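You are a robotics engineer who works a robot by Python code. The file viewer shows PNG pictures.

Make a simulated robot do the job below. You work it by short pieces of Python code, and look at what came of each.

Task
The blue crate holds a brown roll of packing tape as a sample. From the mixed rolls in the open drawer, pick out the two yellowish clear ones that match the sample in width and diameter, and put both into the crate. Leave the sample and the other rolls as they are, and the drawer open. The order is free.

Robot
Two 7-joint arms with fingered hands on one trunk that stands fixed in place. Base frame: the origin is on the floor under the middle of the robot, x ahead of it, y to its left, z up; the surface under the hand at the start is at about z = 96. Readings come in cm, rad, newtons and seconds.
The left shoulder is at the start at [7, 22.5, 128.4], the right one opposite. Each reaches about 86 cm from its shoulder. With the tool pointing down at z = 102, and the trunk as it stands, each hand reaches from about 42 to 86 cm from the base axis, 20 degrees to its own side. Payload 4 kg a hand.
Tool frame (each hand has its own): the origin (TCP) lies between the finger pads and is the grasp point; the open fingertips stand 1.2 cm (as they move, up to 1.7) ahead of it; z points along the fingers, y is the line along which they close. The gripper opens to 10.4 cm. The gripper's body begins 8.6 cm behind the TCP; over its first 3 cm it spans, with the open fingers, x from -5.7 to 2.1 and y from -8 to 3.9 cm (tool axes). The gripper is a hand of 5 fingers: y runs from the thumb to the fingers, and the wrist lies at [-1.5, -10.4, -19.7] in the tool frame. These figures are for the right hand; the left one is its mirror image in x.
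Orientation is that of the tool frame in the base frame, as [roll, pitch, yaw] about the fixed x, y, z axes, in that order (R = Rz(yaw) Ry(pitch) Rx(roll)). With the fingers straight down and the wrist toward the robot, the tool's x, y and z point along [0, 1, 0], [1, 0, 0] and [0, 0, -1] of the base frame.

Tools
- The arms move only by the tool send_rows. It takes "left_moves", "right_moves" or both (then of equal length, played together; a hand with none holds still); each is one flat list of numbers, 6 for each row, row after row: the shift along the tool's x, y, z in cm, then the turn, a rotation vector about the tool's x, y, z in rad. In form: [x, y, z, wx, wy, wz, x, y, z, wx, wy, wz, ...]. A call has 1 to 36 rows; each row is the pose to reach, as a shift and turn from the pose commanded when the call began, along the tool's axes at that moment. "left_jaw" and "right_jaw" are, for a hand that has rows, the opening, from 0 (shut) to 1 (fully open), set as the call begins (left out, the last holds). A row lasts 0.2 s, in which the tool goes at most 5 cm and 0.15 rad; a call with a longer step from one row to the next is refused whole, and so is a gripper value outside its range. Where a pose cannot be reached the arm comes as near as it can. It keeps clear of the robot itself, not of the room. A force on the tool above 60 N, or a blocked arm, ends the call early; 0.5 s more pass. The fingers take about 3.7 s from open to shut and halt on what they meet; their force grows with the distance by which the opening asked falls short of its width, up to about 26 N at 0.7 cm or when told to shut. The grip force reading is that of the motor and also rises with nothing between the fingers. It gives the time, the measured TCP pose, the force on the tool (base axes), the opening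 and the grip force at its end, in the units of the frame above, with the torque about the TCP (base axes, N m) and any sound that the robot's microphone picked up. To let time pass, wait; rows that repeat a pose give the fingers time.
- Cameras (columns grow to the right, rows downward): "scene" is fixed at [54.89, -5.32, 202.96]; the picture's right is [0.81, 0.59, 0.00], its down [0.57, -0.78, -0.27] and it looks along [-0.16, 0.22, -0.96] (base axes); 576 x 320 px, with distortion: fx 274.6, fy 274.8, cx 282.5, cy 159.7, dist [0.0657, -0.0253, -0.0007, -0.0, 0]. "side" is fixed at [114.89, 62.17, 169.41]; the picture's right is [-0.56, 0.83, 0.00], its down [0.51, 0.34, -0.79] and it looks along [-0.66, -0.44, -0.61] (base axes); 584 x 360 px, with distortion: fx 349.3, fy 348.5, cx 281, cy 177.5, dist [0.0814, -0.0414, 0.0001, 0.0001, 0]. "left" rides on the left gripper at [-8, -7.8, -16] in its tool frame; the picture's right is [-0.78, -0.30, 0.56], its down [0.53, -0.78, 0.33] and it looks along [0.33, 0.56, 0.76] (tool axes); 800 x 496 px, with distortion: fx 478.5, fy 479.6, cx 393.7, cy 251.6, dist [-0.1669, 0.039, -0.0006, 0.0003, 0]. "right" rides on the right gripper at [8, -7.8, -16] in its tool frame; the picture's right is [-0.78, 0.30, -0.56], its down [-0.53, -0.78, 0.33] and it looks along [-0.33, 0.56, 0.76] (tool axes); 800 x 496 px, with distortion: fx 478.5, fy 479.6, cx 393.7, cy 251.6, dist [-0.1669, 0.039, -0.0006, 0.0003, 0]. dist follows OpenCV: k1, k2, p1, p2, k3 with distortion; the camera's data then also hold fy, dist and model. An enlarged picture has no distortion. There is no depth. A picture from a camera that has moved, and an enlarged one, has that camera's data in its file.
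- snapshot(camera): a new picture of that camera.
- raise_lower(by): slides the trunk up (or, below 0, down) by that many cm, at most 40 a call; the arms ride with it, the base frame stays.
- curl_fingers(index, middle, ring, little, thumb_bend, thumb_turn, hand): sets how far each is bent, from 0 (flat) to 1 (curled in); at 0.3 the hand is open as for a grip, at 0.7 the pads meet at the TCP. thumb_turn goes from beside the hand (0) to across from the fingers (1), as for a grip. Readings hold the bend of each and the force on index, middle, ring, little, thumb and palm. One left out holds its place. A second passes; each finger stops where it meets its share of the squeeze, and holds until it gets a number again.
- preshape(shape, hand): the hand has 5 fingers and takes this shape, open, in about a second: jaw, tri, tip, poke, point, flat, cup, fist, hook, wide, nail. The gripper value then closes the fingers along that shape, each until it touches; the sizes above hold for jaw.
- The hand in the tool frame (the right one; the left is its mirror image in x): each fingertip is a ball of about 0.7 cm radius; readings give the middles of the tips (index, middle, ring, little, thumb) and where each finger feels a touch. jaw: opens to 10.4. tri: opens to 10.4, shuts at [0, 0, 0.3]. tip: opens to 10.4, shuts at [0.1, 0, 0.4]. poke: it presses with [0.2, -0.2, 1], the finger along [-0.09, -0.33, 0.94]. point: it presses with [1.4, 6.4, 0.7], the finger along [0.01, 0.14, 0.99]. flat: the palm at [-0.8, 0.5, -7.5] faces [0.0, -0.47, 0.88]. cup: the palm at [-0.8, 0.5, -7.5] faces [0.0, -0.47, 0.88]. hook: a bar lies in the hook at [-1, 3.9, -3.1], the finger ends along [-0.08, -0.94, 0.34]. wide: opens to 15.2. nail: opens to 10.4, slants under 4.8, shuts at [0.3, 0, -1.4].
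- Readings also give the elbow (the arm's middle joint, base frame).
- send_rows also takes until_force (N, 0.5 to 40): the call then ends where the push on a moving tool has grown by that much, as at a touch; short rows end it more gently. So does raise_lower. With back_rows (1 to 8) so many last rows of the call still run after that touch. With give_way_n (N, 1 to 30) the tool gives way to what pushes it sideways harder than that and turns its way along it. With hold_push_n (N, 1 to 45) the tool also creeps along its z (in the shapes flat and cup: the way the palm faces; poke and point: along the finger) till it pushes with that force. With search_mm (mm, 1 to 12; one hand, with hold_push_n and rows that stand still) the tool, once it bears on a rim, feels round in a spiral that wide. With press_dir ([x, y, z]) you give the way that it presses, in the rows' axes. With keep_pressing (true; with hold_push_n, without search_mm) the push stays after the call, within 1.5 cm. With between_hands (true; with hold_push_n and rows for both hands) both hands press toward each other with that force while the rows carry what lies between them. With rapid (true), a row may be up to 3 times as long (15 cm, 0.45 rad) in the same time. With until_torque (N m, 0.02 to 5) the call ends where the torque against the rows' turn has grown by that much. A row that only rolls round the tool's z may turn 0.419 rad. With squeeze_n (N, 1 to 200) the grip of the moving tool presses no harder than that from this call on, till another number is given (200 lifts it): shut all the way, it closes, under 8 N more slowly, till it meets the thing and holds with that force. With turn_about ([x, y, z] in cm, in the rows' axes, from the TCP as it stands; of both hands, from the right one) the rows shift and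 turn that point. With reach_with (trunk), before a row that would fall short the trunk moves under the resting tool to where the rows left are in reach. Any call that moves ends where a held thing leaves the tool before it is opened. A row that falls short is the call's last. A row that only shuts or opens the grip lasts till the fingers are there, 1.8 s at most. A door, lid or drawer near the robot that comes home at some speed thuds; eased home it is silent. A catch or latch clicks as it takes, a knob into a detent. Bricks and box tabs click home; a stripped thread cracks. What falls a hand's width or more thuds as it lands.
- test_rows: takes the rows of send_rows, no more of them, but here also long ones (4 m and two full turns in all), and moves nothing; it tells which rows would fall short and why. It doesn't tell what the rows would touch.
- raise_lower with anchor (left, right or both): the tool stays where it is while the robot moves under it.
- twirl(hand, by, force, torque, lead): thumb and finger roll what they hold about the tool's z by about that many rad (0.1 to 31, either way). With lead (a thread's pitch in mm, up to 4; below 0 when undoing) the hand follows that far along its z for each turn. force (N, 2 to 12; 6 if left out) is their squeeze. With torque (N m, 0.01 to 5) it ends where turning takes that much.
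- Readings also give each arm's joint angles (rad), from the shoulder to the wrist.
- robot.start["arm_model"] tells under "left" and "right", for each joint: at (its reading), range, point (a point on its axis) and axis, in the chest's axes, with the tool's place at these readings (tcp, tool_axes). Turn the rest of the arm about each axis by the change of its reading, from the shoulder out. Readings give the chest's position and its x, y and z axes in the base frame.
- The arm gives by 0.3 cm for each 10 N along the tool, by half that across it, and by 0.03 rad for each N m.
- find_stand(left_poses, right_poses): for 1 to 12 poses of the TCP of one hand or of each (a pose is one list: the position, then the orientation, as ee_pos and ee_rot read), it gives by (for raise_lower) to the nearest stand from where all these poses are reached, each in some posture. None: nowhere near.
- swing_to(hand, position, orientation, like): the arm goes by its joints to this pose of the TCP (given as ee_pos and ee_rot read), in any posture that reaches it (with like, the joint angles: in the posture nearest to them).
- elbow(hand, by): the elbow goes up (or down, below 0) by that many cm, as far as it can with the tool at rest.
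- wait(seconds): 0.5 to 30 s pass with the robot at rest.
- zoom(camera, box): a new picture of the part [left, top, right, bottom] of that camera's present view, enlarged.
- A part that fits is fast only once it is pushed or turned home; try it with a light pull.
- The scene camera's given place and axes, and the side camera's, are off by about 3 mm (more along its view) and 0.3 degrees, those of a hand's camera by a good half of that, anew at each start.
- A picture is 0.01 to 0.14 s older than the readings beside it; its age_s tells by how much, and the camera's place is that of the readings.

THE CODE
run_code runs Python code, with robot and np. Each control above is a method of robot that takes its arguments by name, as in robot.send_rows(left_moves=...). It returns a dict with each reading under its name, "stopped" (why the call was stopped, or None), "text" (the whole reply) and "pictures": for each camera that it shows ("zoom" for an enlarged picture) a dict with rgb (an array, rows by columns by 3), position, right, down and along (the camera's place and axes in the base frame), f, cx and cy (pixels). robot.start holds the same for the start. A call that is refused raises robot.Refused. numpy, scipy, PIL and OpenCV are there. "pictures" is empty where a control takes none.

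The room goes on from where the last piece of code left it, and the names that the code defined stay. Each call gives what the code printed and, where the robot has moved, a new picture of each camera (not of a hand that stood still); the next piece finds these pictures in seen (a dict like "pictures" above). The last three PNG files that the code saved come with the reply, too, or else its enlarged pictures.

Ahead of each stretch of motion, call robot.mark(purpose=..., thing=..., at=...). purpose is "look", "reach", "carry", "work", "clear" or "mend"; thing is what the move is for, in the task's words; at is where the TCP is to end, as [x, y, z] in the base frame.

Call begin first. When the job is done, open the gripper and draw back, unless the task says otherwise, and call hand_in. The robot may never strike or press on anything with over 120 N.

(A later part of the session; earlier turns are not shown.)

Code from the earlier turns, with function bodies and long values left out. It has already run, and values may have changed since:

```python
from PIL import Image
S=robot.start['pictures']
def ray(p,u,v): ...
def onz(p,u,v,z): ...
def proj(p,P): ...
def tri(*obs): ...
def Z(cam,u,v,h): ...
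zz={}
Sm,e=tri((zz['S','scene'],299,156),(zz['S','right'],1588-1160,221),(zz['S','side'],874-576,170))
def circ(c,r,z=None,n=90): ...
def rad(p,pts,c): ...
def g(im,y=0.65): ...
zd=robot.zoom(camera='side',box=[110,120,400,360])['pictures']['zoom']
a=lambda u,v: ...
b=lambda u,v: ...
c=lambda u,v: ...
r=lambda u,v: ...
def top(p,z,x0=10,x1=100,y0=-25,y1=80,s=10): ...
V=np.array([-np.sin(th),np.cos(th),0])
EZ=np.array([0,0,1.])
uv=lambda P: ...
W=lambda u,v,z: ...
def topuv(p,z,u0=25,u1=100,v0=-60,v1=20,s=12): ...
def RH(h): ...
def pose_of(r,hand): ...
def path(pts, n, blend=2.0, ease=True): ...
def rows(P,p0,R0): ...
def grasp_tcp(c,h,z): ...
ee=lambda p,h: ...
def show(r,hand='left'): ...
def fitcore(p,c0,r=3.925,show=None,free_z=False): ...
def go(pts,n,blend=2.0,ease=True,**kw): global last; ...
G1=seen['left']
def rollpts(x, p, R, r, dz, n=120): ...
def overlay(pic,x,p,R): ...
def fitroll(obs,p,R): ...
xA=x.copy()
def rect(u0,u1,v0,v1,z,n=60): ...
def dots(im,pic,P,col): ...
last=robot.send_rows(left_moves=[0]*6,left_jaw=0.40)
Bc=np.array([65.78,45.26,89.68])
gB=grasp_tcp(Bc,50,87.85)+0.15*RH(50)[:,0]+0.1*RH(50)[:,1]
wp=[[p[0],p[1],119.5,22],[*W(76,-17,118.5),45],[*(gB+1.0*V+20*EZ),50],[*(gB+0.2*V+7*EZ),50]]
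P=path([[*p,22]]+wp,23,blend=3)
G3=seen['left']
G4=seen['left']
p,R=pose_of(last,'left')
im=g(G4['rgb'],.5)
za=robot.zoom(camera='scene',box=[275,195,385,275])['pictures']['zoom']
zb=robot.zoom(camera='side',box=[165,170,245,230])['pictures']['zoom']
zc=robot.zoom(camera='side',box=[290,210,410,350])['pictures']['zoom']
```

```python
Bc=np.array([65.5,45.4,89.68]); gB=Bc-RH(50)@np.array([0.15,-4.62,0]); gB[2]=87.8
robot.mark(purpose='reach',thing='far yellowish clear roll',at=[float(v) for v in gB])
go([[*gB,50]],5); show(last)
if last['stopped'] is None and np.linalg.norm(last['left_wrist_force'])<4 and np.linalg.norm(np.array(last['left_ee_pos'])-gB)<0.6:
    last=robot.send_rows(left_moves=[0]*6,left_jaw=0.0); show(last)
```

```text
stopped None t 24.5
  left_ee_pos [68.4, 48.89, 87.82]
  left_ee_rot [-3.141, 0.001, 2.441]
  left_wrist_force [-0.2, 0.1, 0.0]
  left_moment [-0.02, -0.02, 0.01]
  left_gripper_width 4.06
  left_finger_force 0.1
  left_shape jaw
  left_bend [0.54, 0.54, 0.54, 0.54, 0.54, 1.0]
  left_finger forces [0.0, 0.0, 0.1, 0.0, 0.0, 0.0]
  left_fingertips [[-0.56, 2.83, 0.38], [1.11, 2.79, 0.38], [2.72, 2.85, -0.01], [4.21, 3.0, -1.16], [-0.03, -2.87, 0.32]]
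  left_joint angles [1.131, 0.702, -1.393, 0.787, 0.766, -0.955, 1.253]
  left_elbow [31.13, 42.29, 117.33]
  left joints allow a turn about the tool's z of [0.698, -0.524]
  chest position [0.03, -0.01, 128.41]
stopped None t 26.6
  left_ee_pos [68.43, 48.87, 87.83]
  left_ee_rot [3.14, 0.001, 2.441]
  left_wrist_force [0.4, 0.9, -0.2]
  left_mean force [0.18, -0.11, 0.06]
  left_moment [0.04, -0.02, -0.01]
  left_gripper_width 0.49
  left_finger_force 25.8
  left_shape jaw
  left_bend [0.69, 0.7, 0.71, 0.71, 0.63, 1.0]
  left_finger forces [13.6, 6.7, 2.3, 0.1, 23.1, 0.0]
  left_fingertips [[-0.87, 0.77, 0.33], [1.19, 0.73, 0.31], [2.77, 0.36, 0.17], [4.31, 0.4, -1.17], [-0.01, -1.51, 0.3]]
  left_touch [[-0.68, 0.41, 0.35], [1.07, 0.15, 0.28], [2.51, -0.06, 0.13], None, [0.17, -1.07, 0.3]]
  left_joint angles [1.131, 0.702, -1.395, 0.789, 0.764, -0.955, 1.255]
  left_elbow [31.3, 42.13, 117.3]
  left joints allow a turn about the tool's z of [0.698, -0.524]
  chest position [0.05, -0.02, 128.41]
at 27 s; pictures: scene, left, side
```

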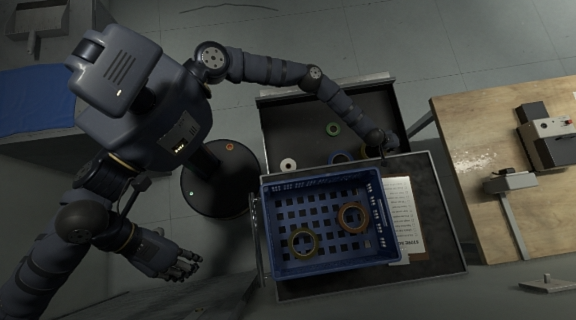

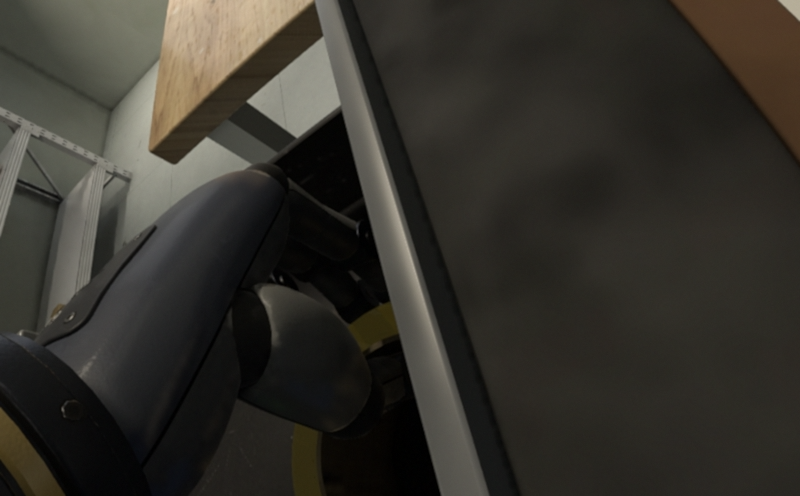

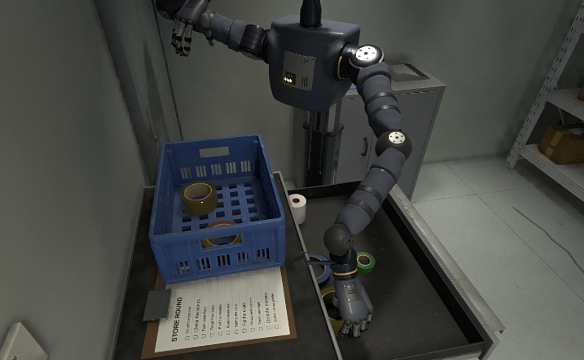

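```python
def onv(pic,u_,v_,vv):
    o,d=ray(pic,u_,v_); return uv(o+d*(vv-o@V)/(d@V))
print('underside',[onv(G1,*q,-18.2) for q in ((215,54),(300,38),(450,14))])
p,R=pose_of(last,'left')
PB=W(45,-33.9,102); tB=PB-RH(35)@np.array([0,-4.7,0]); tB[2]=100.0
first=np.array([[*(p+dv*V+dz*EZ),50] for dv,dz in ((0.3,0.6),(1.5,1.1),(2.8,1.6),(3.6,3.2),(3.9,6.0))])
rest=path([first[-1],[*(p+3.9*V+12*EZ),50],[*W(76,-11.5,121.5),47],[*(tB+21.3*EZ),35],[*(tB+16.8*EZ),35]],21,blend=3)[1:]
P=np.vstack([first,rest])
ctr=np.array([q[:3]+RH(q[3])@np.array([0,-4.7,3.6]) for q in P])
print(np.c_[P,uv(ctr),np.r_[0,np.linalg.norm(np.diff(P[:,:3],axis=0),axis=1)]])
print(robot.test_rows(left_moves=rows(P,p,R))['text'])
```

```text
underside [array([ 94.8 , -18.2 ,  93.02]), array([ 78.1 , -18.2 ,  92.96]), array([ 60.55, -18.2 ,  93.07])]
[[ 68.22  49.08  88.43  50.    78.35 -13.46  84.83   0.  ]
 [ 67.38  49.94  88.93  50.    78.35 -12.26  85.33   1.3 ]
 [ 66.46  50.86  89.43  50.    78.35 -10.96  85.83   1.39]
 [ 65.9   51.43  91.03  50.    78.35 -10.16  87.43   1.79]
 [ 65.69  51.64  93.83  50.    78.35  -9.86  90.23   2.82]
 [ 65.63  51.53  97.57  49.95  78.23  -9.89  93.97   3.74]
 [ 65.4   51.11 100.93  49.75  77.77 -10.01  97.33   3.4 ]
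 [ 64.96  50.33 104.2   49.38  76.9  -10.24 100.6    3.4 ]
 [ 64.45  49.39 107.43  48.95  75.87 -10.5  103.83   3.4 ]
 [ 63.92  48.44 110.65  48.5   74.83 -10.78 107.05   3.4 ]
 [ 63.4   47.49 113.87  48.06  73.78 -11.05 110.27   3.4 ]
 [ 62.87  46.46 117.06  47.59  72.68 -11.37 113.46   3.4 ]
 [ 62.34  44.83 119.97  46.92  71.16 -12.1  116.37   3.37]
 [ 61.94  41.79 121.29  45.83  68.73 -13.89 117.69   3.34]
 [ 61.67  38.41 121.45  44.66  66.17 -16.02 117.85   3.4 ]
 [ 61.43  35.02 121.44  43.5   63.62 -18.16 117.84   3.4 ]
 [ 61.19  31.63 121.42  42.34  61.07 -20.31 117.82   3.4 ]
 [ 60.96  28.24 121.4   41.18  58.52 -22.46 117.8    3.4 ]
 [ 60.72  24.85 121.38  40.02  55.97 -24.61 117.78   3.4 ]
 [ 60.48  21.46 121.36  38.86  53.43 -26.76 117.76   3.4 ]
 [ 60.24  18.07 121.34  37.7   50.89 -28.91 117.74   3.4 ]
 [ 60.    14.68 121.23  36.53  48.35 -31.06 117.63   3.4 ]
 [ 59.78  11.51 120.22  35.45  45.98 -33.07 116.62   3.34]
 [ 59.7   10.41 117.97  35.07  45.15 -33.77 114.37   2.5 ]
 [ 59.69  10.2  116.8   35.    45.   -33.9  113.2    1.19]]
every row is in reach
left fingertips at the last pose, as now bent (base frame): [[61.1, 10.1, 116.7], [59.9, 11.7, 116.8], [58.6, 12.8, 117.0], [57.8, 14.0, 118.3], [58.7, 9.4, 116.8]]
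at 27 s; pictures: scene, side
```

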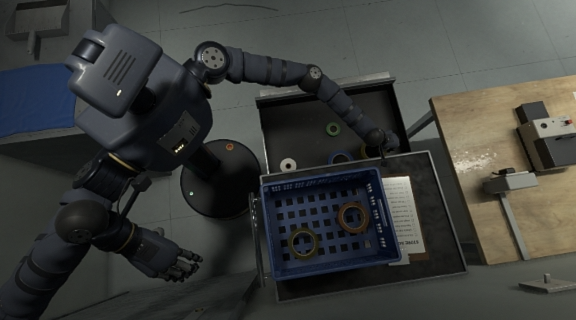

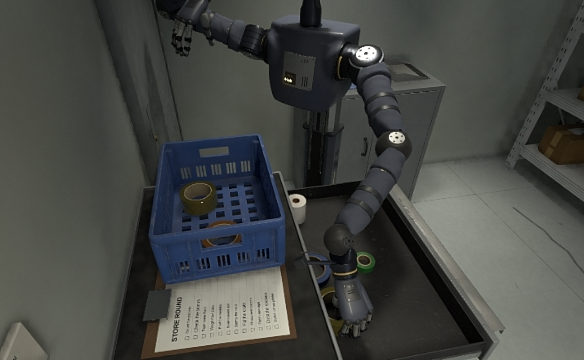

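```python
robot.mark(purpose='carry',thing='far yellowish clear roll',at=[float(v) for v in tB])
last=robot.send_rows(left_moves=rows(P,p,R)); show(last)
G5=robot.snapshot(camera='left')['pictures']['left']; p,R=pose_of(last,'left')
im=overlay(G5,xA,p,R)
dots(im,G5,rect(30.5,69.4,-54.2,-25.8,112.9),(0,255,0)); dots(im,G5,rect(30.5,69.4,-54.2,-25.8,97.2),(255,255,0))
dots(im,G5,circ(W(42.1,-45.9,102),5.35),(255,0,255)); dots(im,G5,circ(PB,5.35),(255,255,255))
Image.fromarray(im).resize((1600,992)).save('a.png')
```

```text
stopped None t 32.1
  left_ee_pos [59.91, 10.27, 116.99]
  left_ee_rot [-3.137, 0.006, 2.183]
  left_wrist_force [0.0, 0.8, -1.1]
  left_moment [0.04, -0.05, 0.0]
  left_gripper_width 0.34
  left_finger_force 26.0
  left_shape jaw
  left_bend [0.69, 0.7, 0.72, 0.71, 0.63, 1.0]
  left_finger forces [17.3, 7.7, 2.3, 0.1, 24.7, 0.0]
  left_fingertips [[-0.47, 0.74, 0.48], [1.21, 0.63, 0.39], [2.76, 0.09, -0.02], [4.31, 0.35, -1.16], [-0.01, -1.56, 0.31]]
  left_touch [[-0.47, 0.39, 0.48], [1.1, 0.16, 0.39], [2.35, -0.31, -0.12], None, [0.07, -1.04, 0.19]]
  left_joint angles [1.765, 0.408, -1.571, 1.606, 1.117, -1.77, 1.728]
  left_elbow [37.53, 33.67, 134.37]
  left joints allow a turn about the tool's z of [3.142, -1.571]
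  chest position [0.05, -0.06, 128.41]
at 32 s; pictures: scene, left, side, a.png
```

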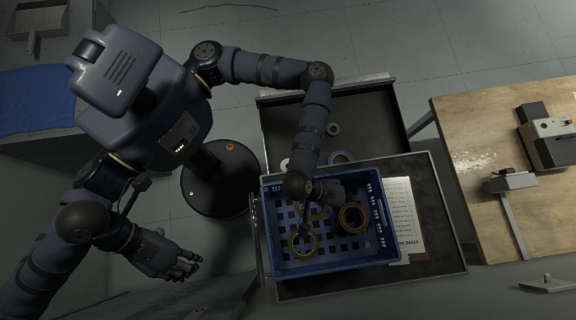

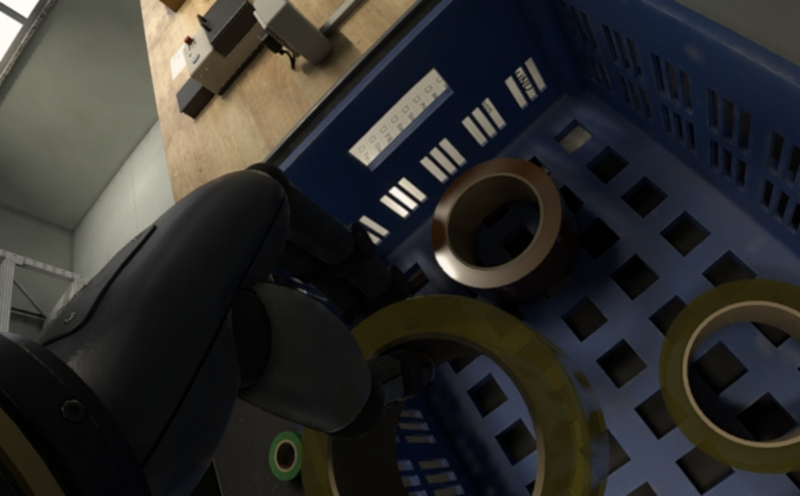

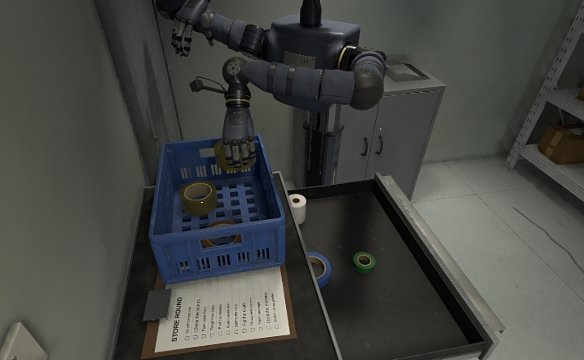

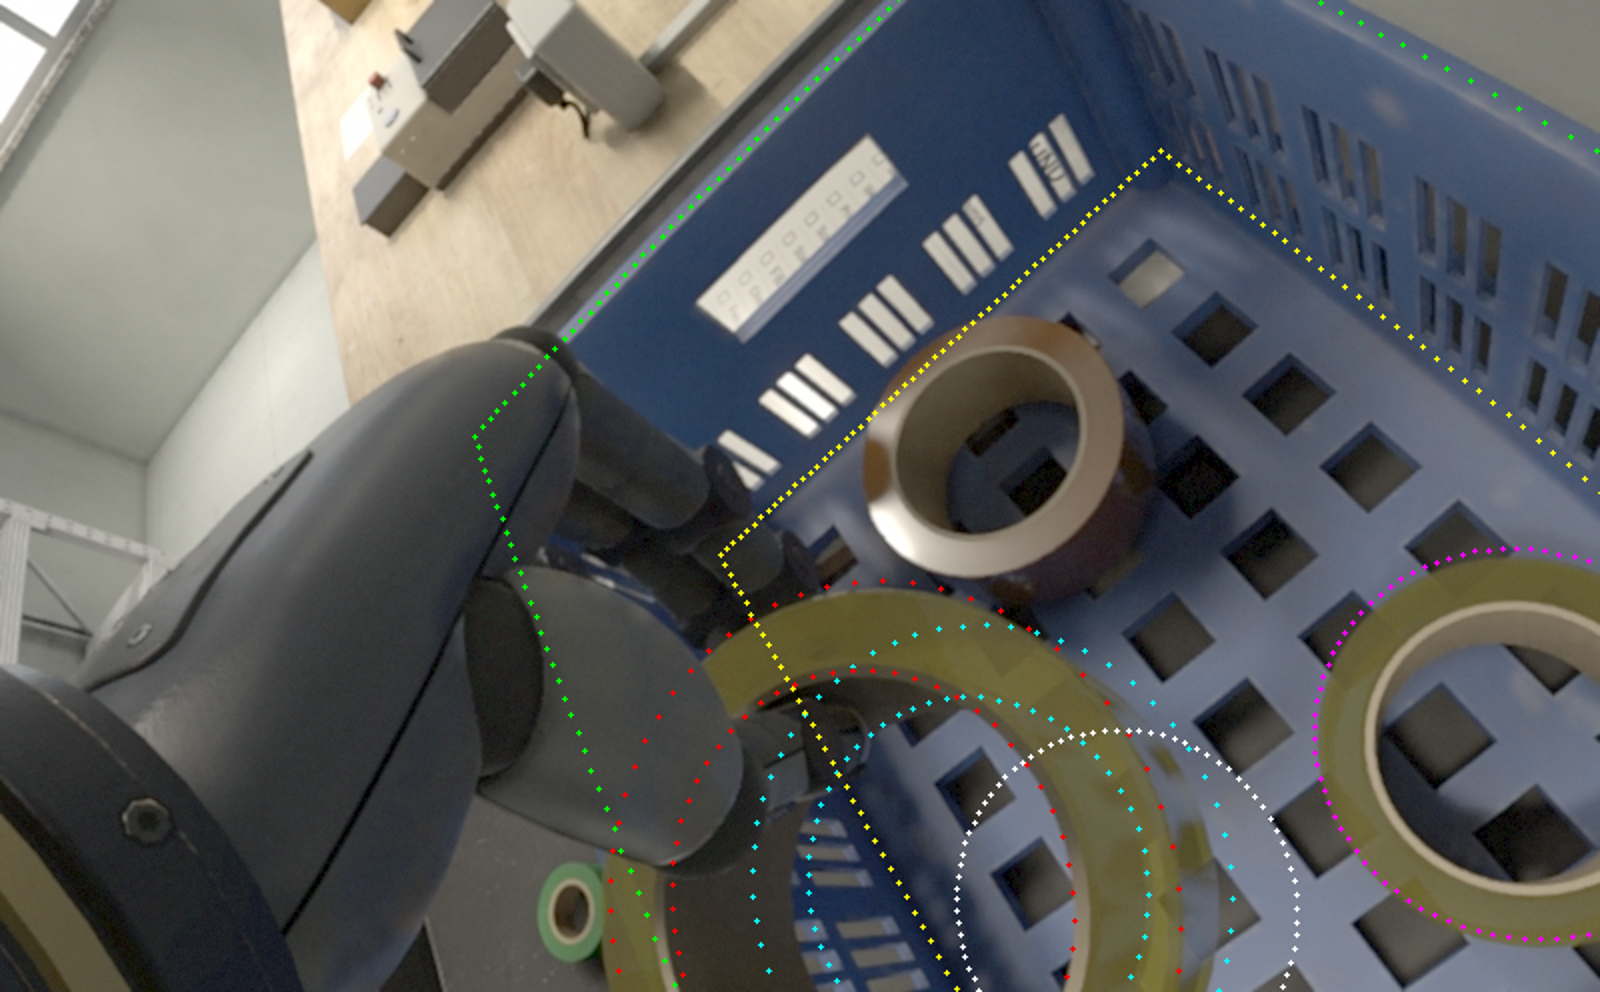

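```python
go([[*tB[:2],101.6,35]],7); show(last)
if last['stopped'] is None and np.linalg.norm(np.array(last['left_wrist_force'])-[0,0,-1.5])<3:
    go([[*tB[:2],99.95,35]],4,ease=False,until_force=4); show(last)
```

```text
stopped None t 34.0
  left_ee_pos [59.72, 10.27, 101.89]
  left_ee_rot [-3.141, -0.004, 2.186]
  left_wrist_force [-0.4, -0.4, -2.6]
  left_moment [0.06, -0.06, 0.02]
  left_gripper_width 0.34
  left_finger_force 26.0
  left_shape jaw
  left_bend [0.69, 0.7, 0.72, 0.71, 0.63, 1.0]
  left_finger forces [17.5, 7.6, 2.6, 0.0, 24.6, 0.1]
  left_fingertips [[-0.47, 0.74, 0.48], [1.21, 0.63, 0.39], [2.63, 0.1, -0.03], [4.31, 0.35, -1.16], [-0.01, -1.56, 0.31]]
  left_touch [[-0.4, 0.54, 0.29], [1.05, 0.11, 0.41], [2.48, -0.34, -0.02], None, [0.19, -1.09, 0.16]]
  left_joint angles [1.536, 0.398, -1.728, 1.616, 0.913, -1.597, 1.885]
  left_elbow [38.23, 33.78, 126.96]
  left joints allow a turn about the tool's z of [3.316, -1.92]
  chest position [0.07, -0.04, 128.42]
stopped stopped in row 4 (left hand): the force on the tool changed by as much as was asked; the commanded pose now lies on the row's line, as far along as the tool got t 35.6
  left_ee_pos [59.73, 10.13, 100.09]
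  left_ee_rot [-3.139, 0.005, 2.187]
  left_wrist_force [0.5, 0.0, -1.3]
  left_moment [-0.01, -0.03, -0.02]
  left_gripper_width 0.31
  left_finger_force 26.1
  left_shape jaw
  left_bend [0.69, 0.7, 0.71, 0.71, 0.63, 1.0]
  left_finger forces [17.2, 7.4, 2.6, 0.1, 23.9, 0.0]
  left_fingertips [[-0.47, 0.74, 0.48], [1.21, 0.63, 0.39], [2.69, 0.26, 0.01], [4.31, 0.35, -1.16], [-0.01, -1.56, 0.31]]
  left_touch [[-0.45, 0.42, 0.47], [0.97, 0.25, 0.43], [2.37, -0.15, 0.0], None, [0.12, -1.1, 0.34]]
  left_joint angles [1.499, 0.396, -1.738, 1.609, 0.878, -1.571, 1.902]
  left_elbow [37.92, 33.35, 125.86]
  left joints allow a turn about the tool's z of [3.316, -1.92]
  chest position [0.07, -0.04, 128.42]
at 36 s; pictures: scene, left, side
```

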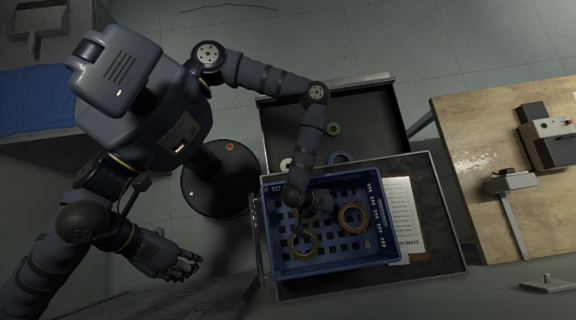

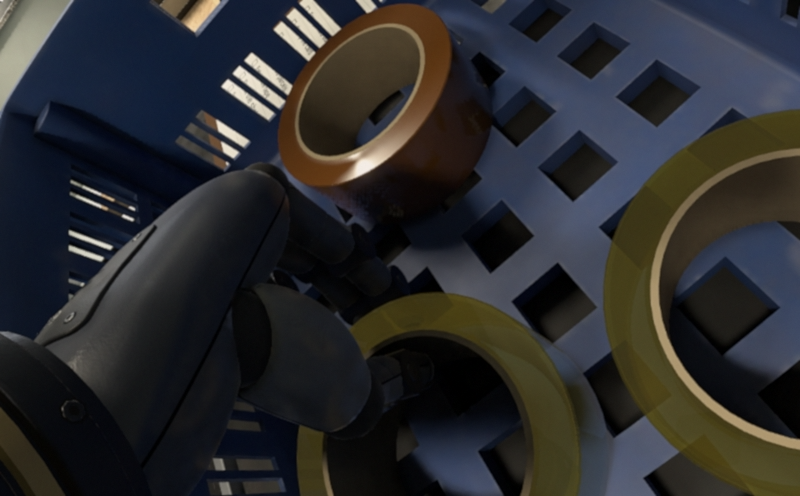

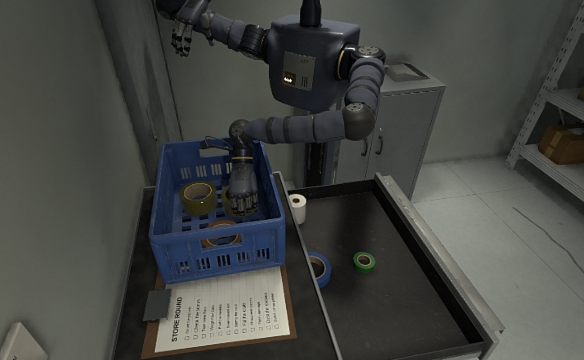

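```python
end=[46.,32.,126.]
robot.mark(purpose='clear',thing='far yellowish clear roll',at=end)
last=robot.send_rows(left_moves=[0]*6,left_jaw=0.34); show(last)
if max(last['left_finger forces'])<1:
    p,R=pose_of(last,'left')
    go([[p[0],p[1],121,35],[*end,15]],14,blend=3,left_jaw=1.0); show(last)
zf=robot.zoom(camera='scene',box=[240,65,470,305])['pictures']['zoom']
zg=robot.zoom(camera='side',box=[130,125,510,360])['pictures']['zoom']
za=robot.zoom(camera='scene',box=[275,190,385,275])['pictures']['zoom']
for n,c0 in (('A',W(42.1,-45.9,102)),('B',PB),('S',np.r_[Sm[:2],102])):
    f=fitcore(za,c0,r=3.9); print(n,f)
print('S start',fitcore(zz['S','scene'],np.r_[Sm[:2],102],r=3.9))
zd2=robot.zoom(camera='side',box=[110,120,400,360])['pictures']['zoom']
Image.fromarray(np.hstack([g(zd['rgb']),g(zd2['rgb'])])).save('a.png')
Image.fromarray(np.hstack([g(zf['rgb']),g(za['rgb'])])).save('b.png')
```

```text
stopped None t 37.0
  left_ee_pos [59.73, 10.12, 100.09]
  left_ee_rot [-3.139, 0.003, 2.187]
  left_wrist_force [-0.3, 0.5, 0.0]
  left_mean force [-0.06, 0.17, -0.15]
  left_moment [-0.02, -0.03, 0.0]
  left_gripper_width 3.47
  left_finger_force 0.1
  left_shape jaw
  left_bend [0.56, 0.56, 0.56, 0.56, 0.57, 1.0]
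  left_finger forces [0.1, 0.0, 0.1, 0.1, 0.1, 0.1]
  left_fingertips [[-0.6, 2.48, 0.43], [1.18, 2.49, 0.41], [2.78, 2.48, 0.0], [4.29, 2.67, -1.17], [-0.06, -2.53, 0.28]]
  left_joint angles [1.499, 0.394, -1.738, 1.607, 0.878, -1.571, 1.902]
  left_elbow [37.92, 33.35, 125.86]
  left joints allow a turn about the tool's z of [3.316, -1.92]
  chest position [0.04, -0.04, 128.42]
stopped None t 40.4
  left_ee_pos [46.15, 32.12, 125.89]
  left_ee_rot [-3.141, 0.002, 1.83]
  left_wrist_force [0.4, -0.7, 0.2]
  left_moment [-0.01, 0.01, 0.01]
  left_gripper_width 10.37
  left_finger_force 0.0
  left_shape jaw
  left_bend [0.3, 0.3, 0.3, 0.34, 0.3, 0.97]
  left_finger forces [0.1, 0.1, 0.0, 0.0, 0.0, 0.0]
  left_fingertips [[-0.64, 5.92, 0.41], [1.1, 5.96, 0.5], [2.77, 5.92, 0.1], [4.18, 5.42, -1.69], [-0.02, -5.89, 0.17]]
  left_joint angles [1.918, 1.257, -1.347, 2.135, 1.372, -1.695, 1.07]
  left_elbow [18.3, 53.28, 133.14]
  left joints allow a turn about the tool's z of [3.142, -2.269]
  chest position [0.06, -0.05, 128.37]
A (array([62.22, -2.98,  3.94]), 120, np.float64(0.005641779315178841))
B (array([56.11,  7.82,  3.94]), 120, np.float64(0.007383067832031909))
S (array([71.65, 14.96,  3.96]), 120, np.float64(0.00663515617617394))
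S start (array([71.65, 14.97,  3.96]), 120, np.float64(0.006270778877666361))
at 40 s; pictures: scene, left, side, a.png, b.png
```

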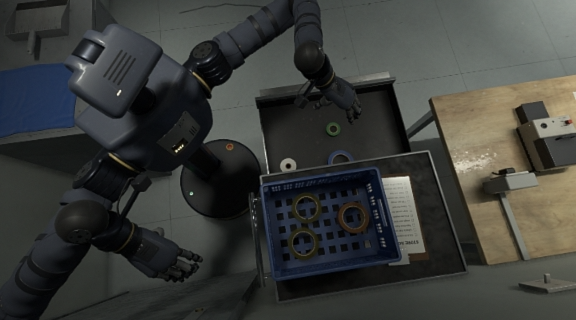

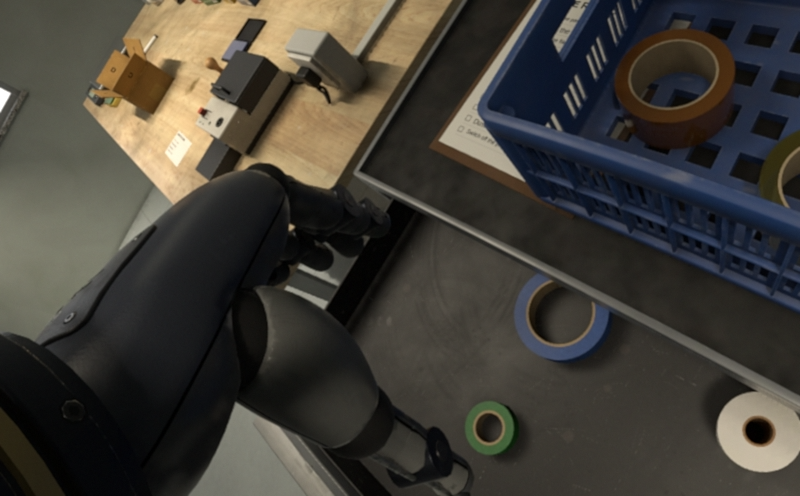

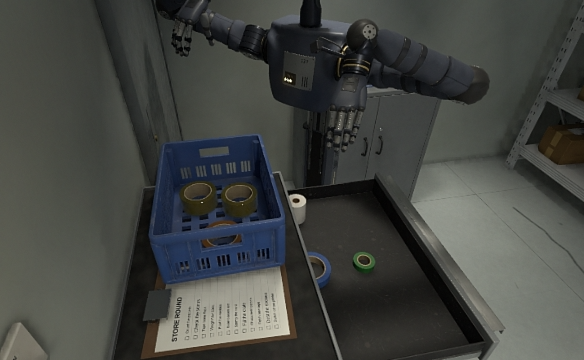

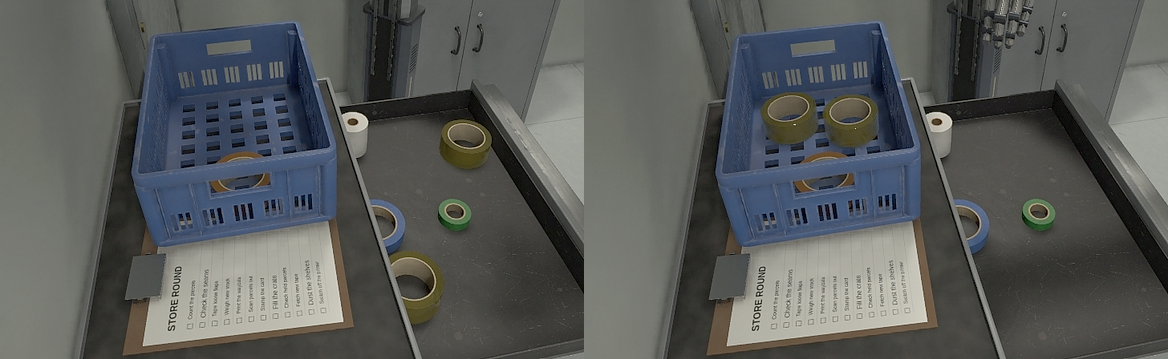

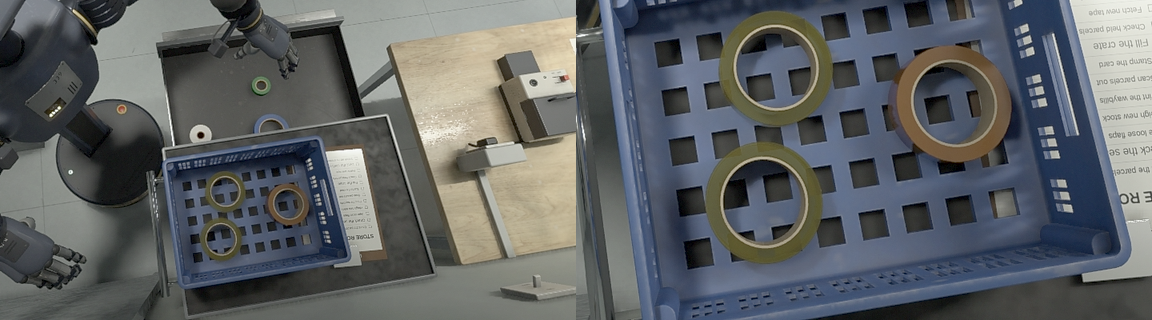

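Request:
hand_in()

```text
Handed in.
```

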